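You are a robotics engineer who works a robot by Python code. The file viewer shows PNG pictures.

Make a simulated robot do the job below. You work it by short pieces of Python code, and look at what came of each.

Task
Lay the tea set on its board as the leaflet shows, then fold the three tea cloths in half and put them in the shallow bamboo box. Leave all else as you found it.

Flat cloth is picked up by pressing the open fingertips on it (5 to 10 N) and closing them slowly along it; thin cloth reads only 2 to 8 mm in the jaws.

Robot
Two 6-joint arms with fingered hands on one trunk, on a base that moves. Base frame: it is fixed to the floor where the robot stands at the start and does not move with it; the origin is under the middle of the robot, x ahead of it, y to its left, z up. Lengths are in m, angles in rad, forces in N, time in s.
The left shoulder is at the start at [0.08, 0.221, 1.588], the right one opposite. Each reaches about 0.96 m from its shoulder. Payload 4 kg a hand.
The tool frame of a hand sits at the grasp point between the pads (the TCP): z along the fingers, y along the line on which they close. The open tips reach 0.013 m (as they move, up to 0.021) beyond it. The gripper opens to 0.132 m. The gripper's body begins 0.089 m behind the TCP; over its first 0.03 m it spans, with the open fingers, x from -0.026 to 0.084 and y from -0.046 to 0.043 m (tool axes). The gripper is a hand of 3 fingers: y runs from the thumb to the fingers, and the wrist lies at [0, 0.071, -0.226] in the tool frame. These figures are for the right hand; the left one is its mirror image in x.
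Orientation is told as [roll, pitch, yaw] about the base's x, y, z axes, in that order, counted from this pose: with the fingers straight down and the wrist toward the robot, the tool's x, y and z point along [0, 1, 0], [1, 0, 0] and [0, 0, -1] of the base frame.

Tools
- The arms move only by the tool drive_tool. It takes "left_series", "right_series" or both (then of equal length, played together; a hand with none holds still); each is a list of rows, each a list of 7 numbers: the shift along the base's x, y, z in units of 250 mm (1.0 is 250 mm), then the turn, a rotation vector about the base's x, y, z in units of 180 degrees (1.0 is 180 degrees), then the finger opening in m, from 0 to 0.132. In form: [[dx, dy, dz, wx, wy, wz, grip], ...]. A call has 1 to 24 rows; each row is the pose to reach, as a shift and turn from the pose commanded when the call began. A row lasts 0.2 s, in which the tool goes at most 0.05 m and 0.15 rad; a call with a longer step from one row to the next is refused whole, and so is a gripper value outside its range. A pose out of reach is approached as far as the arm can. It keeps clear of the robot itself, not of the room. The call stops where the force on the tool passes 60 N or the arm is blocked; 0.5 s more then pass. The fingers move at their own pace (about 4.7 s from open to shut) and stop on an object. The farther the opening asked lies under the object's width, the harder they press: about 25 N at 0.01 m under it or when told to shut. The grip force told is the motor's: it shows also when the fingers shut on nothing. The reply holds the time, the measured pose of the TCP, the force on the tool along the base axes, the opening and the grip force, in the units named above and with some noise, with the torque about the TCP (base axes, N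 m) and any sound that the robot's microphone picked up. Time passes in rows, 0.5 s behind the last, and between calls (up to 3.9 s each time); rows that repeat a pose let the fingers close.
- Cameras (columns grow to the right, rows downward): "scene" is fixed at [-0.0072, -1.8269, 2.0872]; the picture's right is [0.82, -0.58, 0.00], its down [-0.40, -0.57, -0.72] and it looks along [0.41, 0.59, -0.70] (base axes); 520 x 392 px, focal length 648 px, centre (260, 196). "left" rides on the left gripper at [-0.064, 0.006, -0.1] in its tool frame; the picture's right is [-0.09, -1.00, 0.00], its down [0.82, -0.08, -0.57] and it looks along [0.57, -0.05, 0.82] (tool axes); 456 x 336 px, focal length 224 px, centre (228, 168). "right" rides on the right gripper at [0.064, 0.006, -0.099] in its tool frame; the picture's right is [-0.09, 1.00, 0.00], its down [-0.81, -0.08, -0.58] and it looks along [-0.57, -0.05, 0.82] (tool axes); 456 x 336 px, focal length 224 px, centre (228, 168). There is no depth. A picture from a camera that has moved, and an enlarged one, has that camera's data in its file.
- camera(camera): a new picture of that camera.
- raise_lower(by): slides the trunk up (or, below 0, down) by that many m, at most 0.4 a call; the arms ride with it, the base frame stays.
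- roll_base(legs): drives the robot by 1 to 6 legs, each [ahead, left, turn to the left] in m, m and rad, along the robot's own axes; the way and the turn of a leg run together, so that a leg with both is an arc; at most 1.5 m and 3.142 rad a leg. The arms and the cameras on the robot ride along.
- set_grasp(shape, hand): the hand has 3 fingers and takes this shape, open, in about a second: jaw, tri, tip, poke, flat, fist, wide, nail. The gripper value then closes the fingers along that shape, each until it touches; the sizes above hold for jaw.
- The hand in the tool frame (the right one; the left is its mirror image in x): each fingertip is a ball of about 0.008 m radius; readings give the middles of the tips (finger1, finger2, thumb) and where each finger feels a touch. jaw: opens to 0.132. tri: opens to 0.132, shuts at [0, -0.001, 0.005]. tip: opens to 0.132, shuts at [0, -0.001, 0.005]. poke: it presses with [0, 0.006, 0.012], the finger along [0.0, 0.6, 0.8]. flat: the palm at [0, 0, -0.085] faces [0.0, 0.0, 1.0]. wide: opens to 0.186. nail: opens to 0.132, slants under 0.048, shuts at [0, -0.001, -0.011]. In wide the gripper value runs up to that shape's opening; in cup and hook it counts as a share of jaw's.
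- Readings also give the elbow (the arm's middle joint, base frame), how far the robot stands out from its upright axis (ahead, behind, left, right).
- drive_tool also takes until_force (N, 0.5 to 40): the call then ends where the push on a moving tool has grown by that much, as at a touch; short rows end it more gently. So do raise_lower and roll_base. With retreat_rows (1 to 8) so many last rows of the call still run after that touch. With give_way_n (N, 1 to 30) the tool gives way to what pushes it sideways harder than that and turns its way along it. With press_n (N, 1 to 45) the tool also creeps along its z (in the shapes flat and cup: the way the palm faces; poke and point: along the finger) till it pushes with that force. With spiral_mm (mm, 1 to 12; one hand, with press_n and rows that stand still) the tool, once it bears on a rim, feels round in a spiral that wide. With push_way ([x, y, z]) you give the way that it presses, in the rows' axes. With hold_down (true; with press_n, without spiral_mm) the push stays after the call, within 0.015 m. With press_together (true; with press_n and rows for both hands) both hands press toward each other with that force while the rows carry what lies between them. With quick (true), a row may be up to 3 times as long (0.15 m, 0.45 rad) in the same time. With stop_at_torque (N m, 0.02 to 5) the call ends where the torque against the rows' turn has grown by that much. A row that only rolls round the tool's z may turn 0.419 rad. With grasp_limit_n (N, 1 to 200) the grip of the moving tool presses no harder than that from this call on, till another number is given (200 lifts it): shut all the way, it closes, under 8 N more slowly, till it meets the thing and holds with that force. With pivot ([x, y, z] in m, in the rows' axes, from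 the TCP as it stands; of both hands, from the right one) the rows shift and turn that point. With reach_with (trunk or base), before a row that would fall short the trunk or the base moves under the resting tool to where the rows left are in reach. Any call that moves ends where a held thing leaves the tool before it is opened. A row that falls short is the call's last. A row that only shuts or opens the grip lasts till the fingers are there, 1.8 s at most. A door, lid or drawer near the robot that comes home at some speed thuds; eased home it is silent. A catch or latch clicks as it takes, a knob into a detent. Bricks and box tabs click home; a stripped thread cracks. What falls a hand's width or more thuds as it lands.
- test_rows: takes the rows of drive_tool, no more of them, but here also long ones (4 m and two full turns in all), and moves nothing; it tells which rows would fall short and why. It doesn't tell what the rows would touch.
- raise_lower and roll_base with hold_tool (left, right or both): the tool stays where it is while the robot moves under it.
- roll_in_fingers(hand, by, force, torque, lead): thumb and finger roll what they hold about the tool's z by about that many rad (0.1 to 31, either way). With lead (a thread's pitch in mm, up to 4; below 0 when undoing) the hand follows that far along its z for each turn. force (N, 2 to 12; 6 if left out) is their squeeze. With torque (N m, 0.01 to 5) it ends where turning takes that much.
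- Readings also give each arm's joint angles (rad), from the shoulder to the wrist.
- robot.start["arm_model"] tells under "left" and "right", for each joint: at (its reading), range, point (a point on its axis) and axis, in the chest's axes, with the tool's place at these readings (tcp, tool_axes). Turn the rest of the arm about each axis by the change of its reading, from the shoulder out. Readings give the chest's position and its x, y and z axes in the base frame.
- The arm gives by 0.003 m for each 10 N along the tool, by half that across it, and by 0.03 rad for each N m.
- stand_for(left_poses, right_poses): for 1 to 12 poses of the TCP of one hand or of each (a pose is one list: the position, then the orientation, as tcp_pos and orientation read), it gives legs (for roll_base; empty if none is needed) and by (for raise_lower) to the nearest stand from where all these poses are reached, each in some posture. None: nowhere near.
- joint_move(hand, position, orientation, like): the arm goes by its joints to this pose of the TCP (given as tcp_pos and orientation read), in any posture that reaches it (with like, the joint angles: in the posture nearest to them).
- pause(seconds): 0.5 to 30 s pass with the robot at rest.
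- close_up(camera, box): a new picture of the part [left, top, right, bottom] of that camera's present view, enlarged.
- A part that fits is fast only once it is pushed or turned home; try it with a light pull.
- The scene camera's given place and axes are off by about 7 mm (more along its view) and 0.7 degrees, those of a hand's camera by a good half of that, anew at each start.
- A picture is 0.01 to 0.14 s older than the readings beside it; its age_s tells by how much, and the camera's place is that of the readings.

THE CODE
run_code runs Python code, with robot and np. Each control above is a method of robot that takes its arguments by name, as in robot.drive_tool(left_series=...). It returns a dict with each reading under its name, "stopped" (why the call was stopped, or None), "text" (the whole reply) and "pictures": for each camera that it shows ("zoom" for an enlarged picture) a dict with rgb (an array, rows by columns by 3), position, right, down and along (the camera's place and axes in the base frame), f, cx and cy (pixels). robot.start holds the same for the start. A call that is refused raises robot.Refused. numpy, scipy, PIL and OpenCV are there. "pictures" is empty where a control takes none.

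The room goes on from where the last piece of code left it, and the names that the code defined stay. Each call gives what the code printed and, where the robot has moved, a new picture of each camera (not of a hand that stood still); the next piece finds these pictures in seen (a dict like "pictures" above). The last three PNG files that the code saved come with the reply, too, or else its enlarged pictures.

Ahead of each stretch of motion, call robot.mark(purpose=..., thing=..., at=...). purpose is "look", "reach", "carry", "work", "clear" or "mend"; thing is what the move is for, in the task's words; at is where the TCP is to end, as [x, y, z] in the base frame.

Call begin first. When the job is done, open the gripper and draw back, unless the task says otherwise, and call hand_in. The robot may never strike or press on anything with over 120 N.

Request:
begin()

```text
The code runs in /workdir/runs/start0.
t: 0.0
left_tcp_pos: [0.5656, -0.0503, 0.9871]
left_orientation: [0.002, 0.003, 0.0]
left_force: [0.0, 0.0, 0.0]
left_torque: [0.0, 0.0, 0.0]
left_gripper_width: 0.1318
left_finger_force: 0.0
left_shape: jaw
left_fingertips: [[-0.012, 0.0743, 0.0049], [0.0118, 0.0739, 0.0053], [-0.0004, -0.0752, 0.0043]]
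left_joint angles: [-0.454, 0.878, 0.0, 0.311, 0.295, -1.824, 0.433]
left_elbow: [0.361, 0.084, 1.377]
right_tcp_pos: [0.3722, -0.406, 0.8933]
right_orientation: [0.002, -0.002, 0.0]
right_force: [0.0, 0.0, 0.0]
right_torque: [0.0, 0.0, 0.0]
right_gripper_width: 0.1318
right_finger_force: 0.0
right_shape: jaw
right_fingertips: [[0.0122, 0.0743, 0.0048], [-0.0118, 0.0738, 0.0057], [0.0002, -0.0745, 0.0041]]
right_joint angles: [0.473, 0.096, 0.0, 1.299, -0.328, -2.011, -0.518]
right_elbow: [0.146, -0.254, 1.218]
trunk travel left (down, up): [-0.84, 0.0]
robot x, y, heading: [-0.0006, -0.0034, -0.004]
stands out: [0.7, 0.29, 0.32, 0.46]
chest position: [0.0043, -0.0019, 1.5874]
chest axes: [[1.0, 0.0, -0.0027], [0.0, 1.0, 0.0012], [0.0027, -0.0012, 1.0]]
at 0 s; pictures: scene, right, left
```

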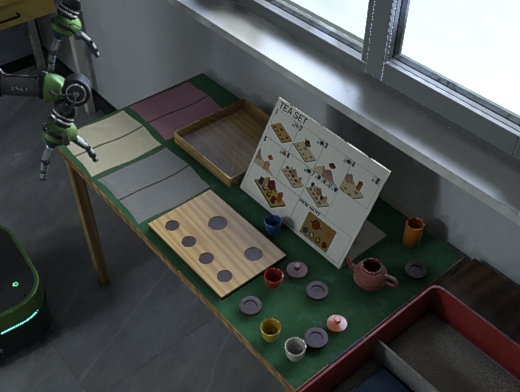

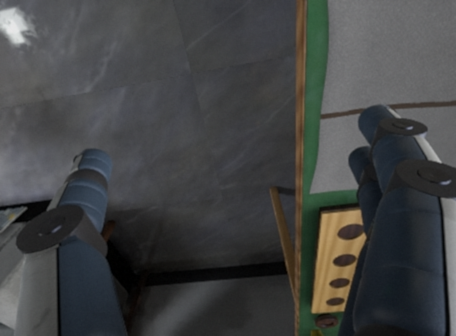

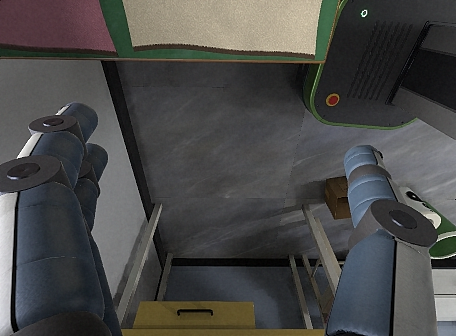

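```python
from PIL import Image
import numpy as np, json
def sv(p,name,scale=1):
    im=Image.fromarray(np.asarray(p['rgb']).astype('uint8'))
    if scale!=1: im=im.resize((int(im.width*scale),int(im.height*scale)),Image.LANCZOS)
    im.save(name)
r=robot.close_up(camera='scene',box=[235,90,400,270])
print(r['text']); z=r['pictures']['zoom']; print(z['rgb'].shape, {k:v for k,v in z.items() if k!='rgb'})
sv(z,'a.png',2)
r=robot.close_up(camera='scene',box=[225,200,445,375]); sv(r['pictures']['zoom'],'b.png',2)
r=robot.close_up(camera='scene',box=[50,60,300,300]); sv(r['pictures']['zoom'],'c.png',2)
print(robot.start.keys())
for k,p in robot.start['pictures'].items(): print(k,{a:b for a,b in p.items() if a!='rgb'})
print(robot.start['arm_model'])
```

```text
2.18 times; it has an f, cx and cy of its own
(392, 520, 3) {'position': array([-0.0072, -1.8269,  2.0872]), 'right': array([ 0.8179, -0.5754,  0.    ]), 'down': array([-0.4014, -0.5705, -0.7165]), 'along': array([ 0.4123,  0.586 , -0.6976]), 'f': 1411.4, 'cx': 134.8, 'cy': 230.8, 'age_s': 0.026}
dict_keys(['stopped', 'text', 't', 'left_tcp_pos', 'left_orientation', 'left_force', 'left_torque', 'left_gripper_width', 'left_finger_force', 'left_shape', 'left_fingertips', 'left_joint angles', 'left_elbow', 'right_tcp_pos', 'right_orientation', 'right_force', 'right_torque', 'right_gripper_width', 'right_finger_force', 'right_shape', 'right_fingertips', 'right_joint angles', 'right_elbow', 'trunk travel left (down, up)', 'robot x, y, heading', 'stands out', 'chest position', 'chest axes', 'pictures', 'arm_model'])
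scene {'position': array([-0.0072, -1.8269,  2.0872]), 'right': array([ 0.8179, -0.5754,  0.    ]), 'down': array([-0.4014, -0.5705, -0.7165]), 'along': array([ 0.4123,  0.586 , -0.6976]), 'f': 648.1, 'cx': 260.0, 'cy': 196.0, 'age_s': 0.026}
right {'position': array([ 0.3776, -0.3424,  0.9934]), 'right': array([ 9.956e-01, -9.290e-02,  8.000e-04]), 'down': array([-0.0766, -0.8151,  0.5743]), 'along': array([-0.0527, -0.5718, -0.8187]), 'f': 223.6, 'cx': 228.0, 'cy': 168.0, 'age_s': 0.036}
left {'position': array([ 0.5721, -0.1153,  1.0858]), 'right': array([-0.9958, -0.0918,  0.0027]), 'down': array([-0.0735,  0.8141,  0.5761]), 'along': array([-0.0551,  0.5734, -0.8174]), 'f': 223.6, 'cx': 228.0, 'cy': 168.0, 'age_s': 0.05}
{'left': {'at': [-0.45361, 0.87825, 0.0, 0.3098, 0.29531, -1.82352, 0.43302], 'range': [[-1.8675, 1.8675], [-1.15192, 2.16421], [0.0, 0.0], [0.03491, 2.56563], [-2.86234, 2.86234], [-2.00713, 2.00713], [-3.00197, 3.00197]], 'point': [[0.0754, 0.2229, 0.1037], [0.0757, 0.2227, 0.0001], [0.1537, 0.1847, -0.0715], [0.3575, 0.0854, -0.2092], [0.4362, 0.047, -0.285], [0.6304, -0.0476, -0.3713], [0.5855, -0.0477, -0.425]], 'axis': [[-0.0027, 0.0012, 1.0], [-0.4382, -0.8989, -0.0001], [0.0, 0.0, 0.0], [-0.4382, -0.8989, -0.0001], [-0.8348, 0.407, 0.3707], [-0.3223, -0.9073, 0.2701], [0.6408, 0.0009, 0.7677]], 'slides': [False, False, False, False, False, False, False], 'tcp': [0.5602, -0.0479, -0.597], 'tool_axes': [[0.0002, 1.0, -0.0014], [1.0, -0.0002, 0.0026], [0.0026, -0.0014, -1.0]]}, 'right': {'at': [0.47298, 0.09652, 0.0, 1.29852, -0.32865, -2.01132, -0.51924], 'range': [[-1.8675, 1.8675], [-1.15192, 2.16421], [0.0, 0.0], [0.03491, 2.56563], [-2.86234, 2.86234], [-2.00713, 2.00713], [-3.00197, 3.00197]], 'point': [[0.0754, -0.2188, 0.1042], [0.0757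, -0.2189, 0.0006], [0.0857, -0.224, -0.1113], [0.1425, -0.253, -0.3688], [0.2327, -0.2992, -0.425], [0.4366, -0.4035, -0.4649], [0.392, -0.4036, -0.5189]], 'axis': [[0.0027, -0.0012, -1.0], [-0.4555, -0.8902, -0.0002], [0.0, 0.0, 0.0], [-0.4555, -0.8902, -0.0002], [0.877, -0.4487, -0.1719], [-0.3818, -0.8679, 0.3177], [-0.6379, -0.0013, -0.7701]], 'slides': [False, False, False, False, False, False, False], 'tcp': [0.3674, -0.4039, -0.691], 'tool_axes': [[-0.0003, 1.0, -0.0014], [1.0, 0.0004, 0.0063], [0.0063, -0.0014, -1.0]]}}
at 0 s; pictures: a.png, b.png, c.png
```

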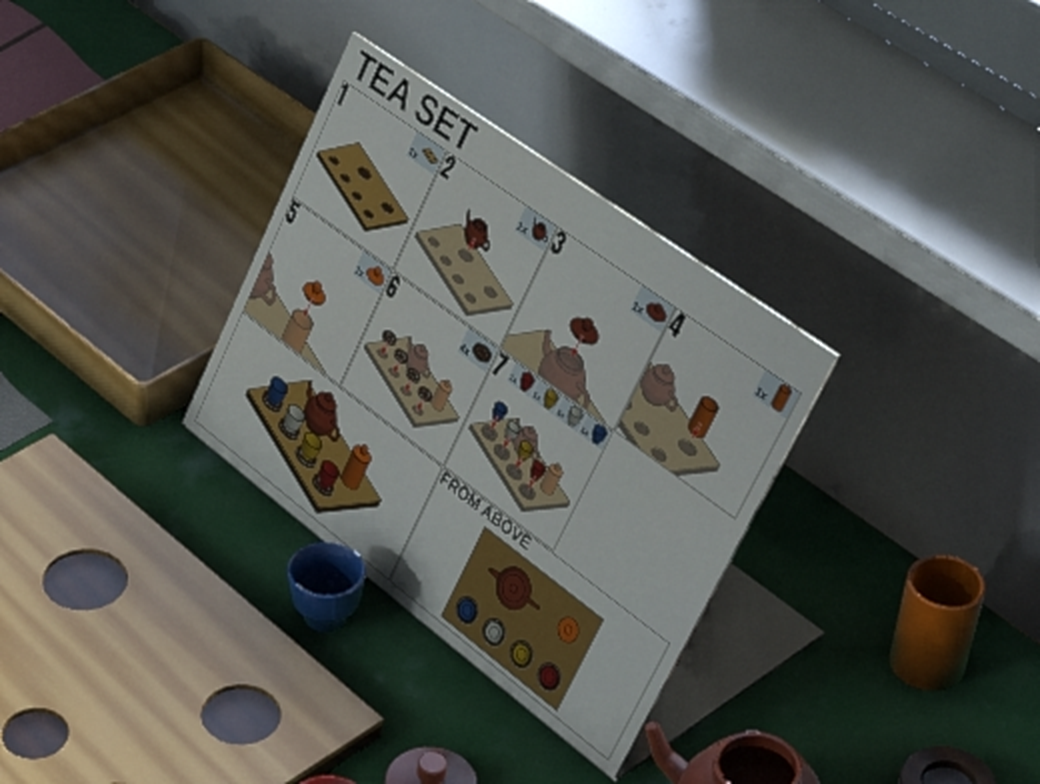

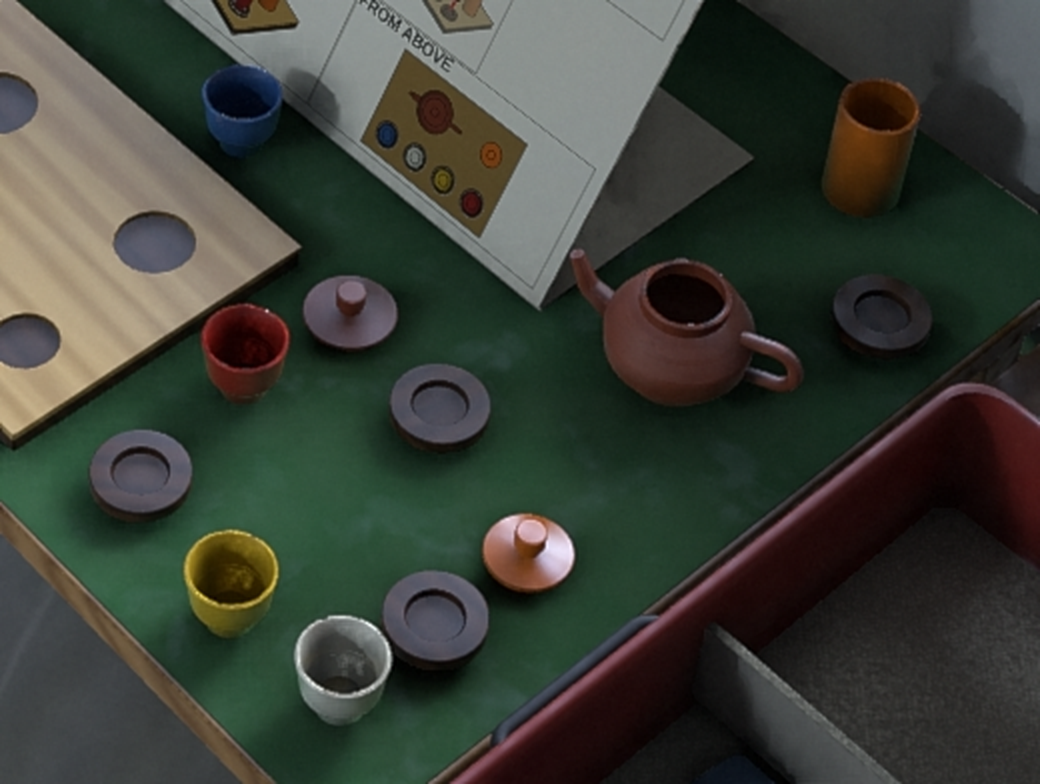

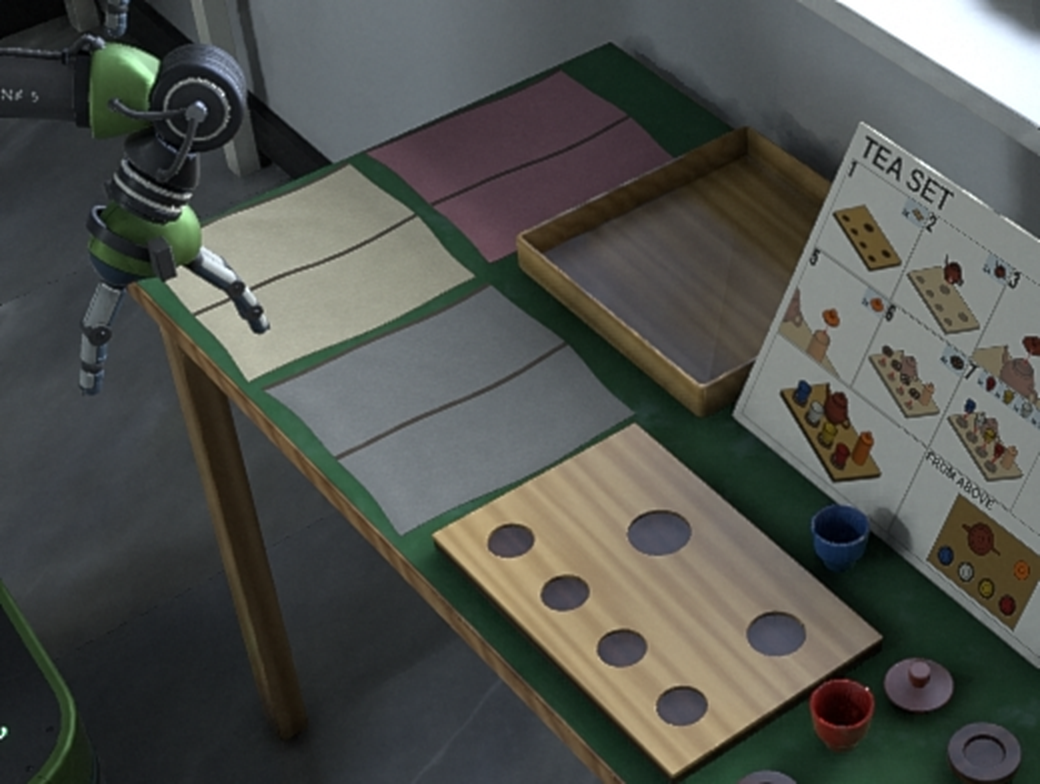

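```python
def zoom(cam,box,name,scale=2):
    r=robot.close_up(camera=cam,box=box); p=r['pictures']['zoom']; sv(p,name,scale); return p
zoom('scene',[295,200,345,255],'a.png'); zoom('scene',[245,160,345,215],'b.png'); zoom('scene',[262,105,392,200],'c.png')
```

```text
at 0 s; pictures: a.png, b.png, c.png
```

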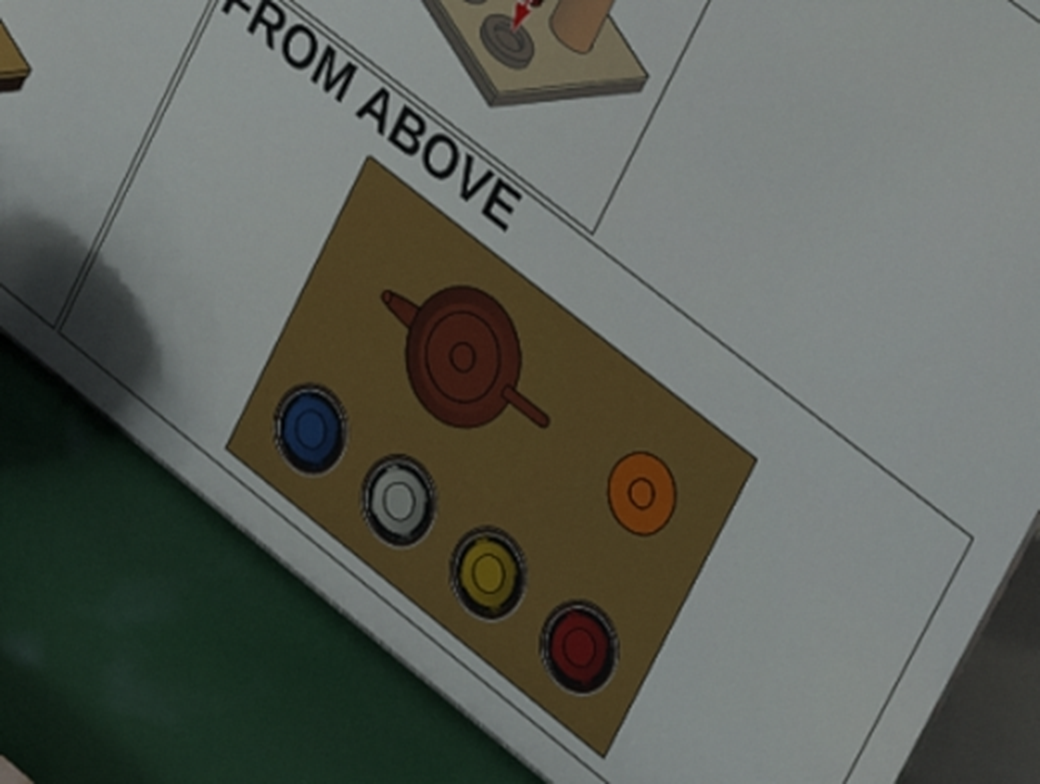

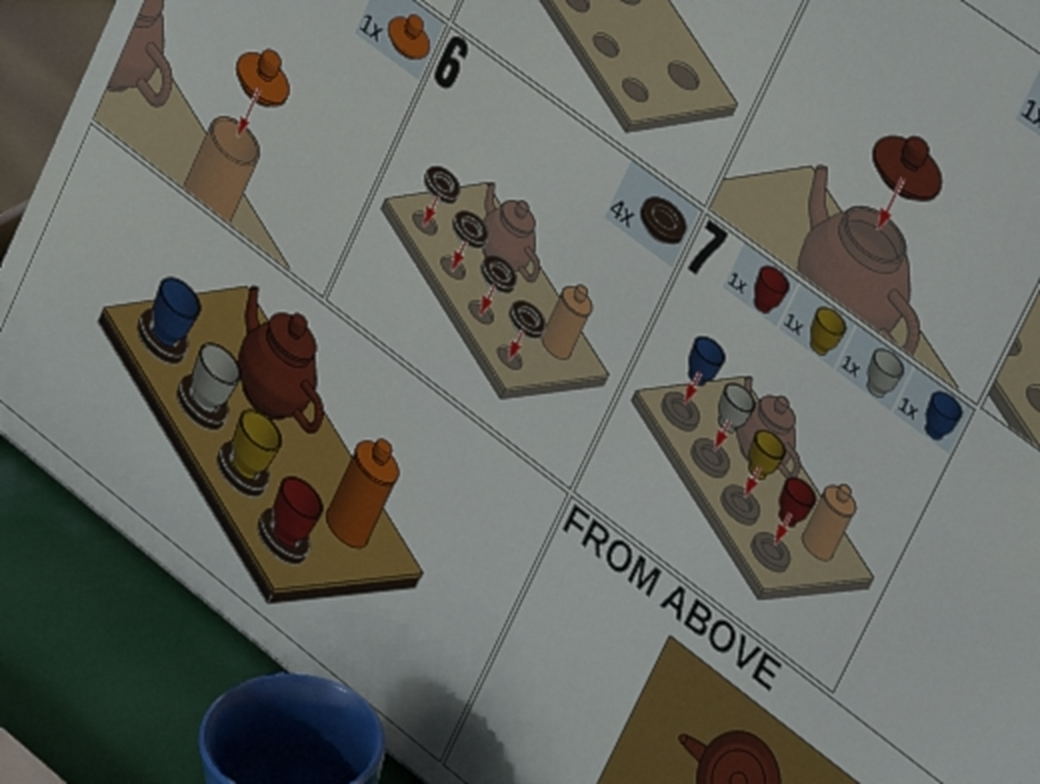

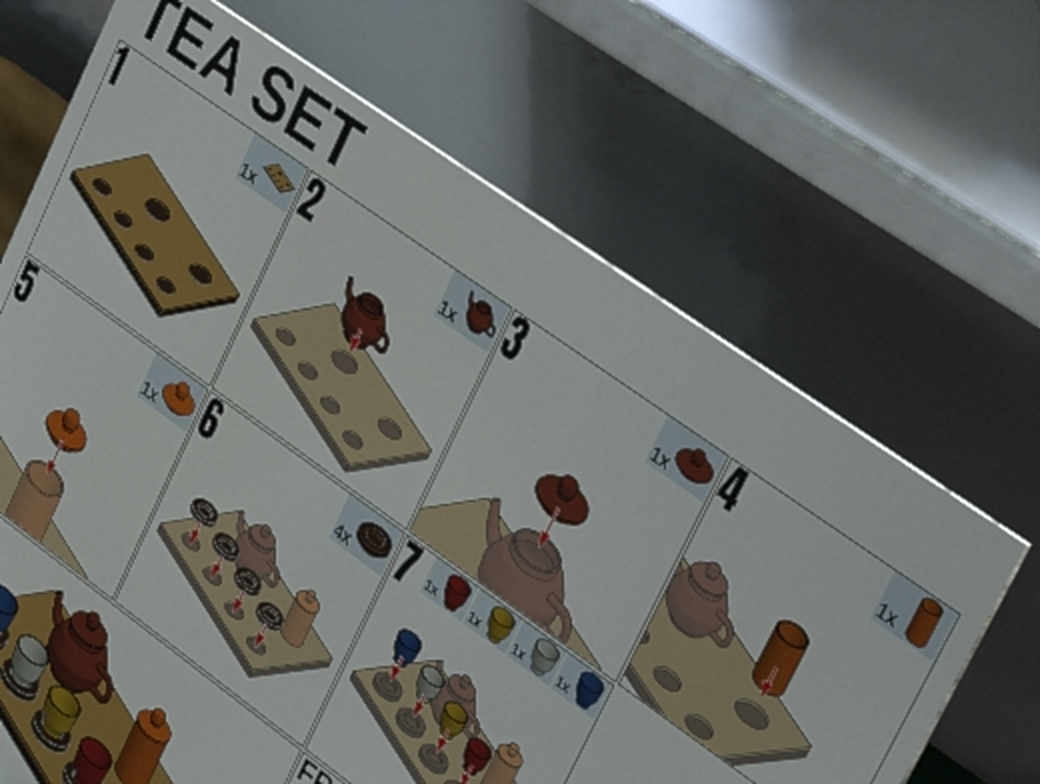

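```python
def ray(p,u,v):
    d=np.array(p['along'])+np.array(p['right'])*(u-p['cx'])/p['f']+np.array(p['down'])*(v-p['cy'])/p['f']
    return np.array(p['position']),d/np.linalg.norm(d)
def onz(p,u,v,z):
    o,d=ray(p,u,v); return o+d*(z-o[2])/d[2]
def proj(p,X):
    d=np.array(X)-p['position']; w=d@p['along']
    return np.stack([p['cx']+p['f']*(d@p['right'])/w, p['cy']+p['f']*(d@p['down'])/w],-1)
def tri(rays):
    A=np.zeros((3,3));b=np.zeros(3)
    for o,d in rays:
        M=np.eye(3)-np.outer(d,d);A+=M;b+=M@o
    X=np.linalg.solve(A,b)
    return X,[float(np.linalg.norm(np.cross(X-o,d))) for o,d in rays]
np.set_printoptions(precision=4,suppress=True)
S0=robot.start['pictures']
pc=zoom('scene',[50,60,300,300],'c.png')
pr=zoom('right',[280,80,456,336],'a.png')
pl=zoom('left',[0,0,400,120],'b.png')
```

```text
at 0 s; pictures: c.png, a.png, b.png
```

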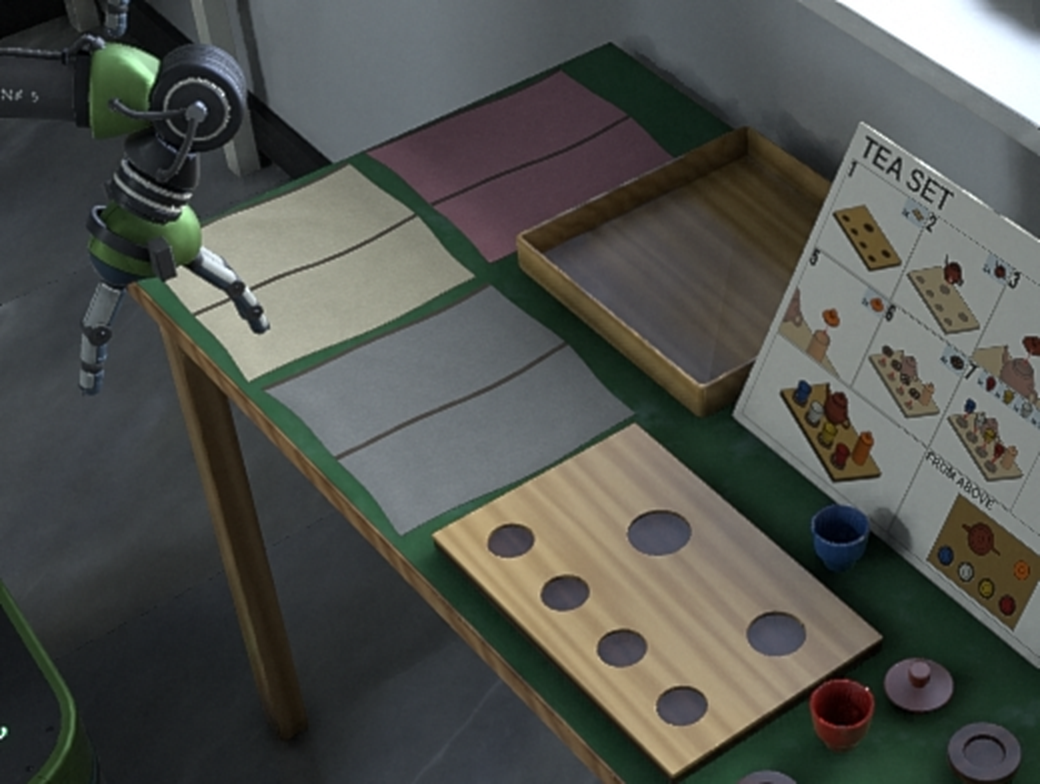

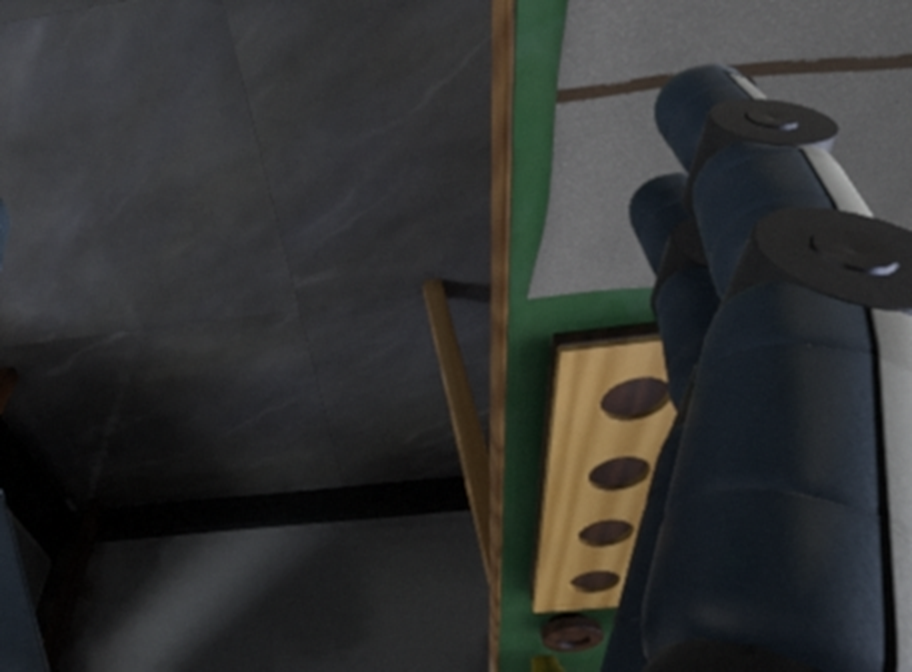

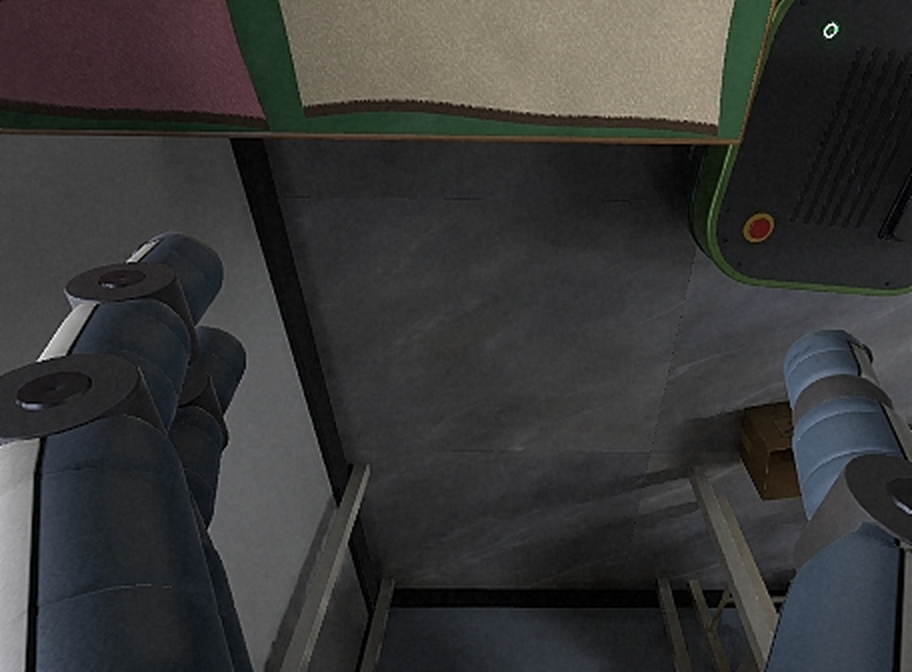

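```python
def R2(p,u,v): return ray(p,u/2,v/2)
pairs={'greycorner':(R2(pc,402,534),R2(pr,528,298)),
'greyline':(R2(pc,336,459),R2(pr,556,97)),
'boardc':(R2(pc,433,535),R2(pr,555,345)),
'boardc2':(R2(pc,672,774),R2(pr,533,612)),
'h1':(R2(pc,511,540),R2(pr,636,398)),
'h2':(R2(pc,565,592),R2(pr,619,473)),
'h3':(R2(pc,622,647),R2(pr,606,532)),
'h4':(R2(pc,682,705),R2(pr,595,581)),
'beigefar':(R2(pc,351,163),R2(pl,304,117)),
'pinknear':(R2(pc,367,152),R2(pl,268,129)),
'tablec':(R2(pc,130,284),R2(pl,742,143)),
}
for k,v in pairs.items(): print(k,*tri(v))
print(proj(pc,np.array([0.3722-.075,-.406,.889]))*2,proj(pc,np.array([0.3722+.074,-.406-.012,.888]))*2)
```

```text
greycorner [ 0.4621 -0.5773  0.7349] [0.01793761567662544, 0.017937615676625537]
greyline [ 0.459  -0.4561  0.7337] [0.019900612849670523, 0.01990061284967069]
boardc [ 0.4783 -0.6044  0.7469] [0.016722596859787945, 0.016722596859787914]
boardc2 [ 0.5064 -0.945   0.7514] [0.015317687117344655, 0.015317687117344382]
h1 [ 0.5304 -0.6498  0.7515] [0.017967105316958273, 0.017967105316957974]
h2 [ 0.5371 -0.7296  0.7515] [0.01718900607144507, 0.017189006071445093]
h3 [ 0.5442 -0.8094  0.7509] [0.016606594660132135, 0.01660659466013206]
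h4 [ 0.5509 -0.8898  0.7509] [0.0159413402668818, 0.015941340266881456]
beigefar [ 0.6778 -0.0544  0.729 ] [0.022060725714611602, 0.02206072571461173]
pinknear [ 0.6997 -0.0472  0.7316] [0.022074788126660607, 0.022074788126660708]
tablec [ 0.3992 -0.0573  0.68  ] [0.0034631220541743004, 0.0034631220541742076]
[126.549 356.516] [293.9857 299.3079]
at 0 s; pictures: none, as the robot has not moved
```

```python
pf=zoom('scene',[30,125,110,185],'a.png')
pf2=zoom('scene',[30,0,120,70],'b.png')
pt=zoom('scene',[225,240,395,392],'c.png')
```

```text
at 0 s; pictures: a.png, b.png, c.png
```

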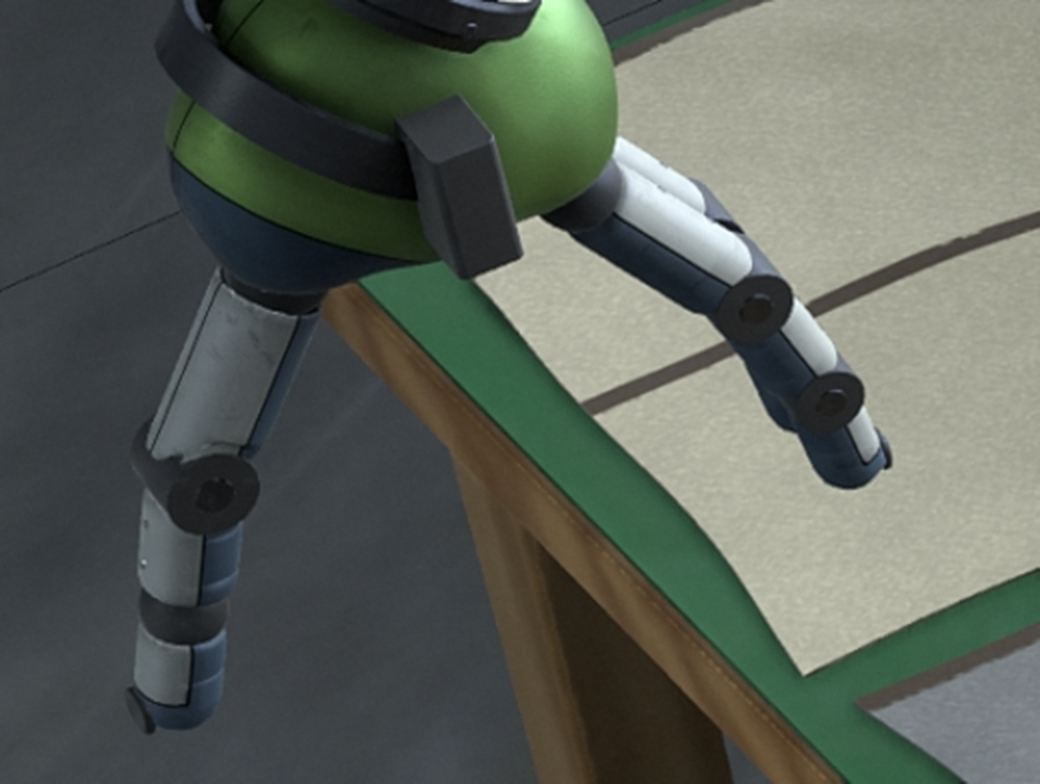

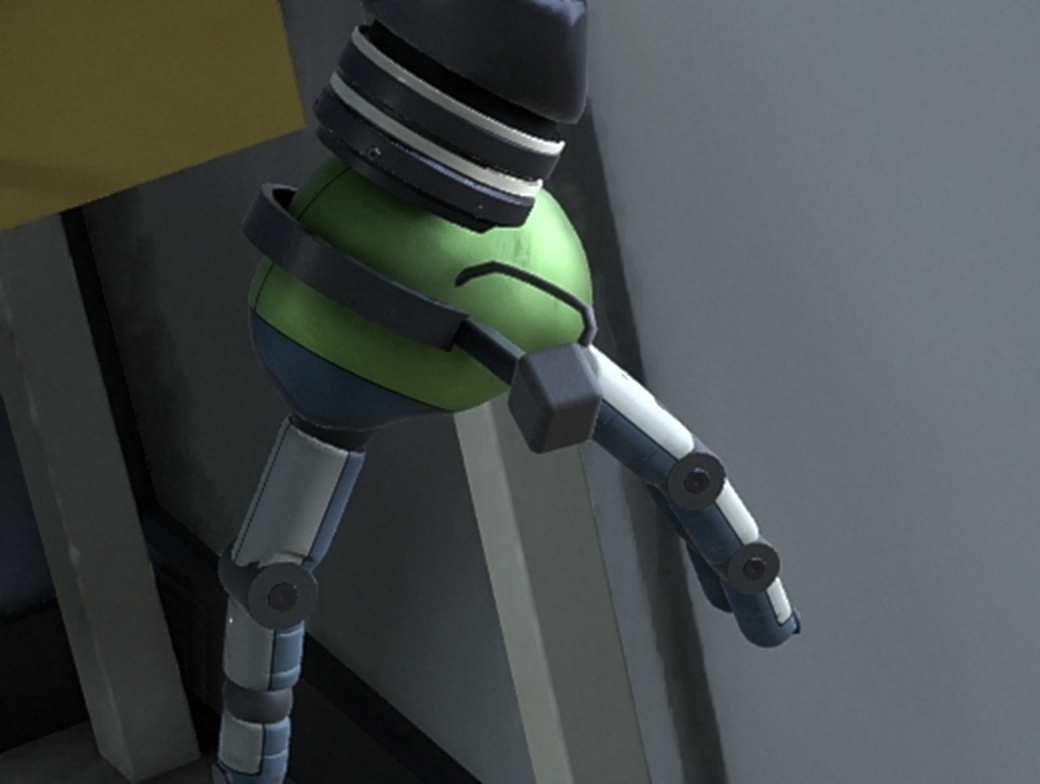

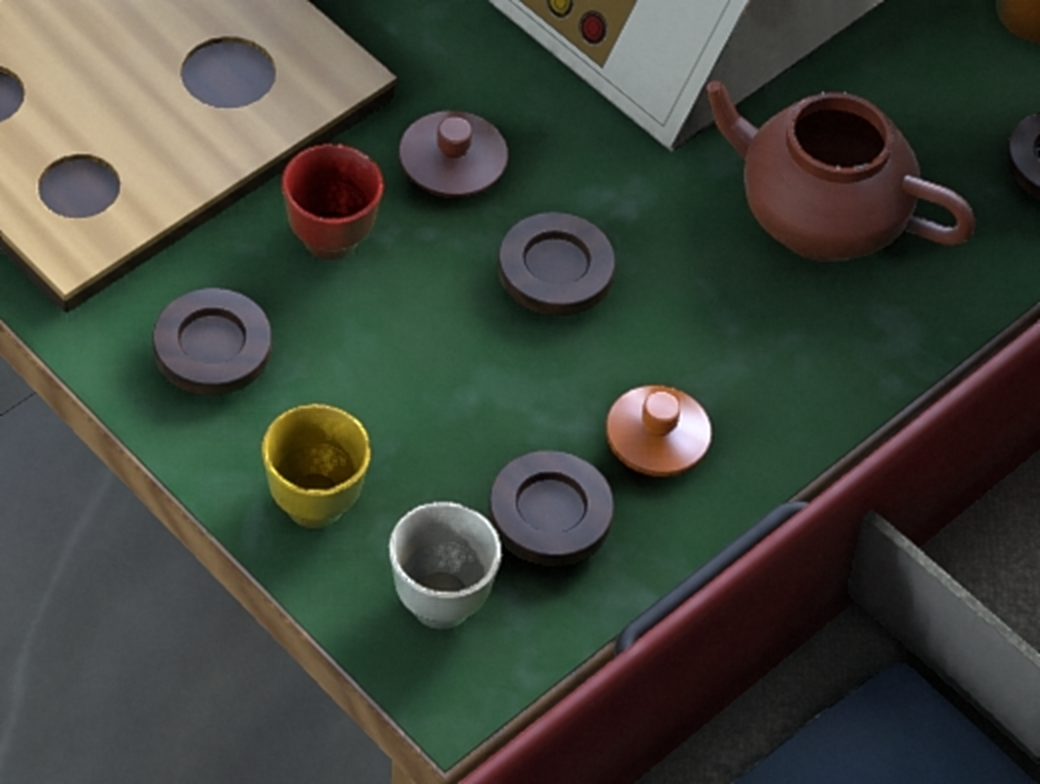

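```python
from scipy.spatial.transform import Rotation as Rot
from scipy.optimize import least_squares
R0=np.array([[0,1,0],[1,0,0],[0,0,-1]],float).T
def Rtool(o): return Rot.from_euler('xyz',o).as_matrix()@R0
def ori(R): return Rot.from_matrix(R@R0.T).as_euler('xyz')
CAL={'scene':np.zeros(6),'left':np.zeros(6),'right':np.zeros(6)}
def corr(p,cam,c=None):
    c=CAL[cam] if c is None else c
    A=np.array([p['right'],p['down'],p['along']]).T
    U,_,Vt=np.linalg.svd(A);A=U@Vt
    B=A@Rot.from_rotvec(c[3:]).as_matrix()
    q=dict(p); q['position']=np.array(p['position'])+A@c[:3]; q['right'],q['down'],q['along']=B.T
    return q
def meta(p): return {k:v for k,v in p.items() if k!='rgb'}
OBS=[] # (cam,meta,name or xyz,u,v,sigma_px)
def ob(cam,p,name,u,v,s=1.0,sc=2): OBS.append((cam,meta(p),name,(u+.5)/sc,(v+.5)/sc,s))
def tips(rd,h): return np.array(rd[h+'_tcp_pos'])+np.array(rd[h+'_fingertips'])@Rtool(rd[h+'_orientation']).T
tr=tips(robot.start,'right'); tl=tips(robot.start,'left')
ob('scene',pf,tr[2],180,694,4); ob('scene',pf,tr[1],847,453,4); ob('scene',pf2,tl[0],767,616,4)
for n,a,b in [('greycorner',(402,534),(528,298)),('greyline',(336,459),(556,97)),('boardc',(433,535),(555,345)),('boardc2',(672,774),(533,612)),('h1',(511,540),(636,398)),('h2',(565,592),(619,473)),('h3',(622,647),(606,532)),('h4',(682,705),(595,581))]:
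    ob('scene',pc,n,*a); ob('right',pr,n,*b)
for n,a,b in [('beigefar',(351,163),(304,117)),('pinknear',(367,152),(268,129))]:
    ob('scene',pc,n,*a); ob('left',pl,n,*b)
ZG={'greycorner':'cloth','greyline':'cloth','beigefar':'cloth','pinknear':'cloth','boardc':'board','boardc2':'board','h1':'board','h2':'board','h3':'board','h4':'board'}
ZK={}
PTS={}
def bundle(verbose=True):
    names=sorted({o[2] for o in OBS if isinstance(o[2],str)})
    groups=sorted(set(ZG[n] for n in names if n in ZG))
    cams=['scene','left','right']
    x0=[CAL[c] for c in cams]
    for n in names:
        if n in PTS: x0.append(PTS[n])
        else:
            o=[o for o in OBS if isinstance(o[2],str) and o[2]==n][0]
            x0.append(onz(corr(o[1],o[0]),o[3],o[4],0.75))
    x0=np.concatenate(x0+[np.full(len(groups),.75)])
    def f(x):
        C={c:x[6*i:6*i+6] for i,c in enumerate(cams)}
        P={n:x[18+3*i:21+3*i] for i,n in enumerate(names)}
        G=dict(zip(groups,x[18+3*len(names):]))
        r=[]
        for cam,p,n,u,v,s in OBS:
            X=P[n] if isinstance(n,str) else n
            r+=list((proj(corr(p,cam,C[cam]),X)-[u,v])/s)
        for c in cams:
            k=1 if c=='scene' else .55
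            r+=list(C[c][:3]/(.007*k))+list(C[c][3:]/(.012*k))
        for n in names:
            if n in ZG: r.append((P[n][2]-G[ZG[n]])/.0005)
        for g in groups:
            if g in ZK: r.append((G[g]-ZK[g][0])/ZK[g][1])
        return np.array(r)
    s=least_squares(f,x0,x_scale=.01); x=s.x
    for i,c in enumerate(cams): CAL[c]=x[6*i:6*i+6]
    for i,n in enumerate(names): PTS[n]=x[18+3*i:21+3*i]
    sd=np.sqrt(np.diag(np.linalg.pinv(s.jac.T@s.jac)))
    if verbose:
        print(CAL); print('sd',sd[:18]); print(dict(zip(groups,x[18+3*len(names):])),sd[18+3*len(names):])
        for i,n in enumerate(names): print(n,PTS[n],sd[18+3*i:21+3*i])
        rr=s.fun[:2*len(OBS)].reshape(-1,2)
        print('rms',rr.std(),[(o[0],str(o[2]),r_.round(1)) for o,r_ in zip(OBS,rr) if np.abs(r_).max()>2])
bundle()
```

```text
{'scene': array([ 0.0027, -0.004 ,  0.0028,  0.0086,  0.0129,  0.0091]), 'left': array([-0.0006,  0.    , -0.0003,  0.0001, -0.0008, -0.0003]), 'right': array([ 0.0008,  0.0001,  0.0025,  0.0037, -0.002 , -0.0019])}
sd [0.0064 0.0058 0.0063 0.0032 0.0034 0.0049 0.0028 0.0033 0.0036 0.0062
 0.0059 0.0064 0.0024 0.0034 0.0032 0.0047 0.0054 0.0054]
{'board': np.float64(0.753153892644468), 'cloth': np.float64(0.7395379379976589)} [0.0032 0.0031]
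beigefar [ 0.6981 -0.057   0.7395] [0.0026 0.0038 0.0031]
boardc [ 0.4941 -0.603   0.7529] [0.0023 0.0029 0.0032]
boardc2 [ 0.5211 -0.9438  0.7532] [0.0032 0.0034 0.0033]
greycorner [ 0.4789 -0.5761  0.7396] [0.0022 0.003  0.0031]
greyline [ 0.4772 -0.4554  0.7395] [0.0021 0.003  0.0031]
h1 [ 0.5483 -0.6513  0.7533] [0.0024 0.003  0.0032]
h2 [ 0.5541 -0.7309  0.7533] [0.0026 0.0031 0.0032]
h3 [ 0.5602 -0.8103  0.7532] [0.0028 0.0033 0.0033]
h4 [ 0.5662 -0.8904  0.7531] [0.0031 0.0034 0.0033]
pinknear [ 0.7212 -0.0483  0.7395] [0.0028 0.0039 0.0031]
rms 0.38094629236663313 []
at 0 s; pictures: none, as the robot has not moved
```

```python
import cv2
def ortho(p,cam,z,xr,yr,res=0.001,name=None,grid=0.05,gain=1.0):
    q=corr(p,cam)
    xs=np.arange(xr[1],xr[0],-res); ys=np.arange(yr[1],yr[0],-res)
    X,Y=np.meshgrid(xs,ys,indexing='ij')
    uv=proj(q,np.stack([X,Y,np.full_like(X,z)],-1)).astype('float32')-.5
    im=cv2.remap(np.asarray(p['rgb']).astype('uint8'),uv[...,0],uv[...,1],cv2.INTER_CUBIC)
    im=np.clip(im.astype(float)*gain,0,255).astype('uint8')
    if grid:
        ov=im.copy()
        for x in np.arange(np.ceil(xr[0]/grid)*grid,xr[1],grid):
            i=int(round((xr[1]-x)/res)); cv2.line(ov,(0,i),(im.shape[1],i),(255,255,0),1); cv2.putText(im,'%.2f'%x,(2,i-2),0,.4,(255,255,255),1);cv2.putText(ov,'%.2f'%x,(2,i-2),0,.4,(255,255,255),1)
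        for y in np.arange(np.ceil(yr[0]/grid)*grid,yr[1],grid):
            j=int(round((yr[1]-y)/res)); cv2.line(ov,(j,0),(j,im.shape[0]),(255,255,0),1); cv2.putText(im,'%.2f'%y,(j+2,12),0,.4,(255,255,255),1);cv2.putText(ov,'%.2f'%y,(j+2,12),0,.4,(255,255,255),1)
        im=cv2.addWeighted(im,.7,ov,.3,0)
    if name: Image.fromarray(im).save(name)
    return im
full=robot.camera(camera='scene')['pictures']['scene']
ortho(full,'scene',.739,(.35,1.3),(-1.55,.05),0.0012,'a.png',0.1,1.4)
pb=zoom('scene',[335,205,445,300],'b.png')
pd=zoom('scene',[230,255,360,370],'c.png')
```

```text
at 0 s; pictures: a.png, b.png, c.png
```

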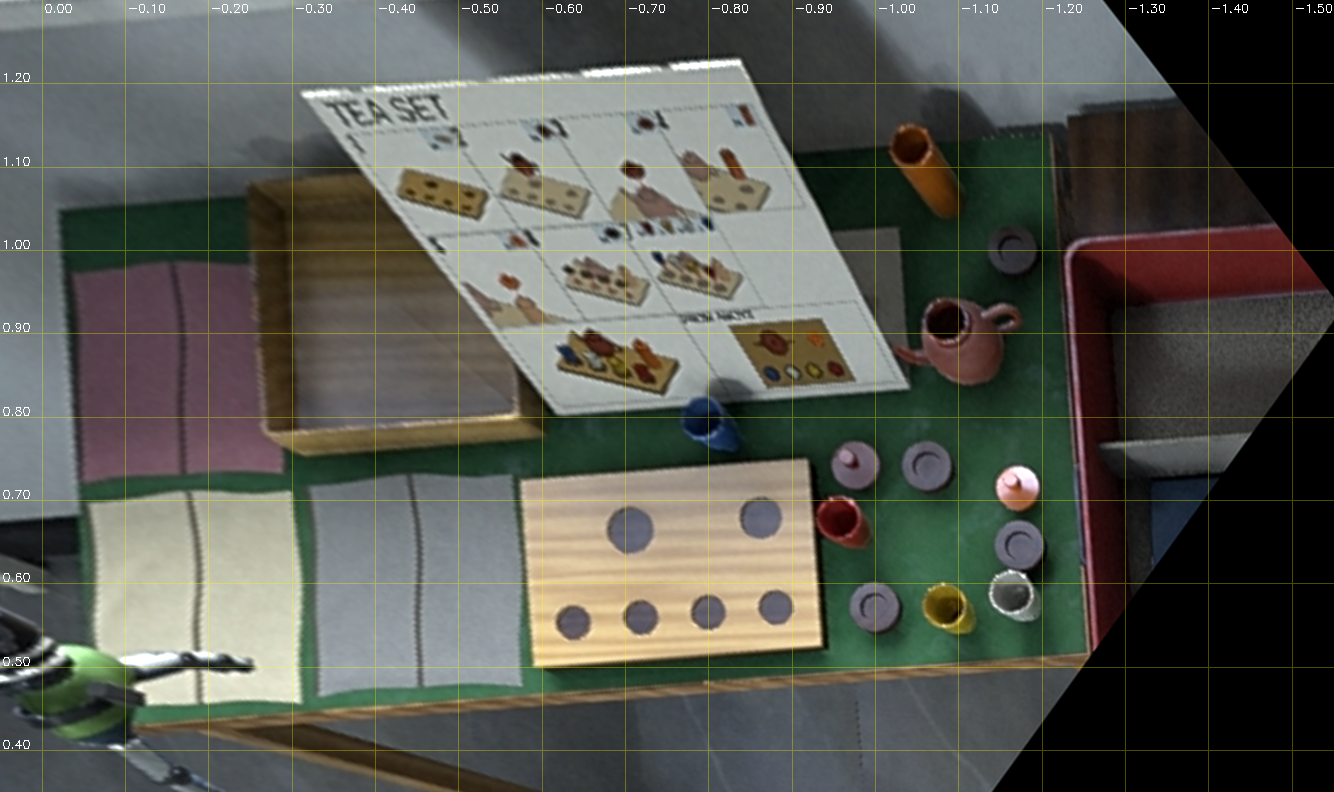

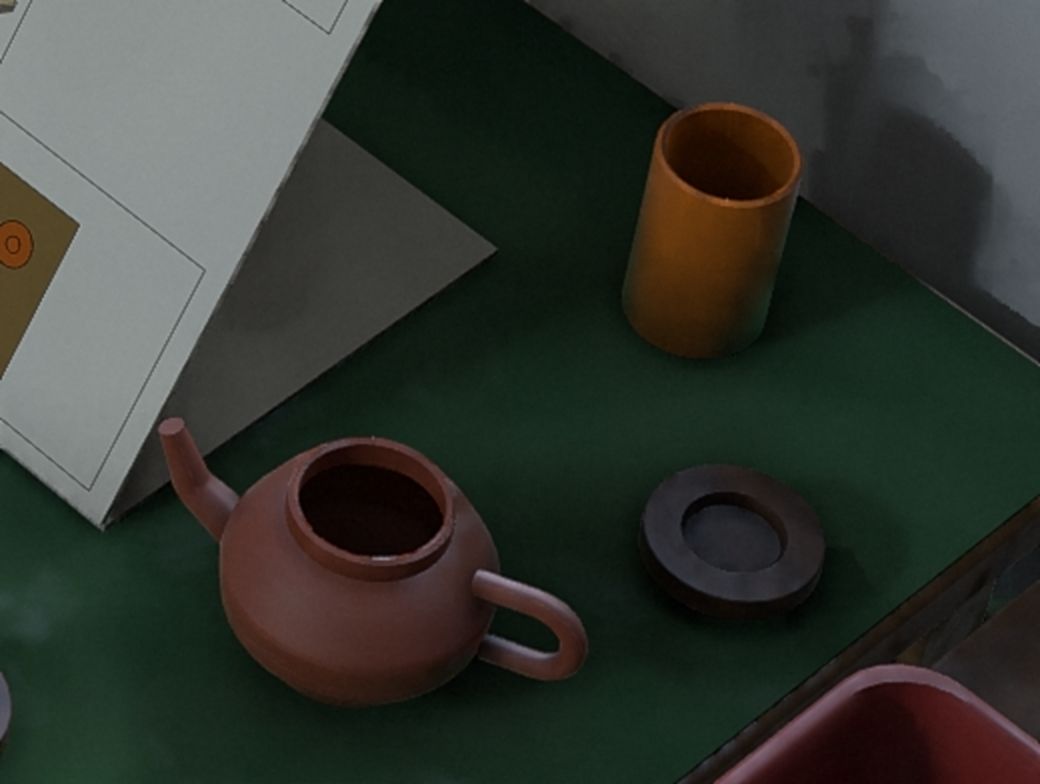

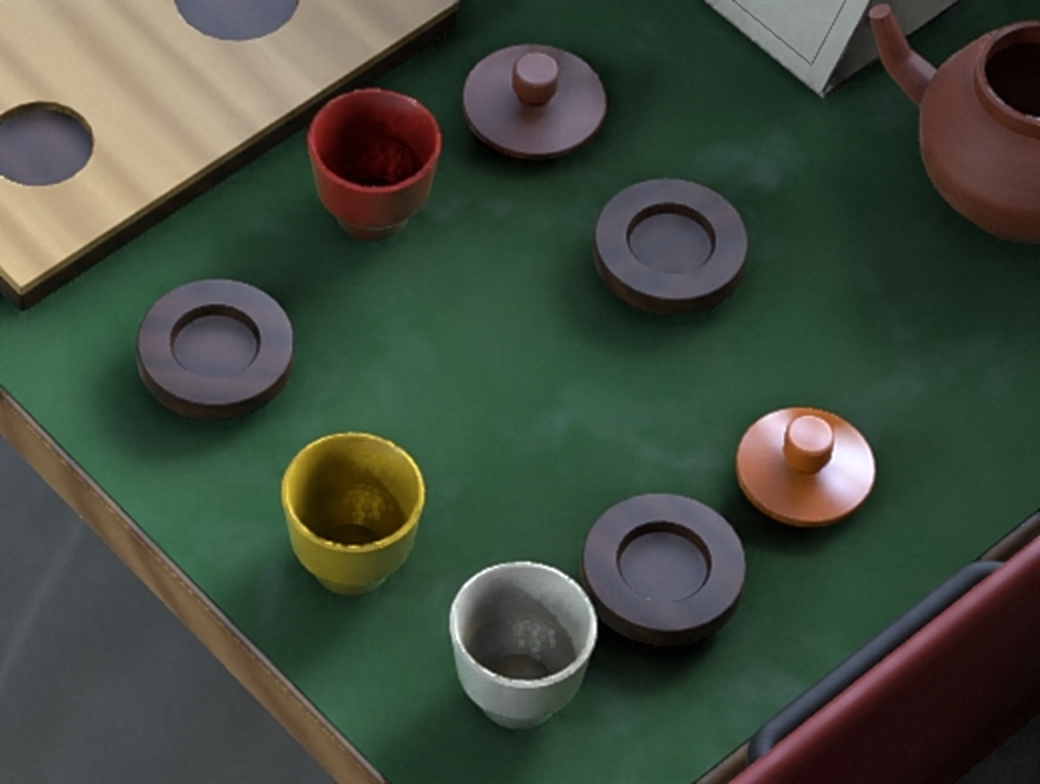

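```python
Z={}
def zc(cx,cy,name,f=None,w=86):
    h=w*392/520
    x0=min(max(cx-w/2,0),520-w);y0=min(max(cy-h/2,0),392-h)
    p=robot.close_up(camera='scene',box=[x0,y0,x0+w,y0+h])['pictures']['zoom']
    Z[name]=p
    if f:
        im=np.clip(255*(np.asarray(p['rgb'])/255.)**.7,0,255).astype('uint8')
        Image.fromarray(im).resize((1040,784),Image.LANCZOS).save(f)
    return p
zc(372,272,'pot','a.png'); zc(415,248,'caddy','b.png'); zc(290,280,'lidred','c.png')
zc(315,338,'white'); zc(260,318,'yellow'); zc(262,235,'blue'); zc(200,232,'boardA'); zc(225,268,'boardB')
```

```text
at 0 s; pictures: a.png, b.png, c.png
```

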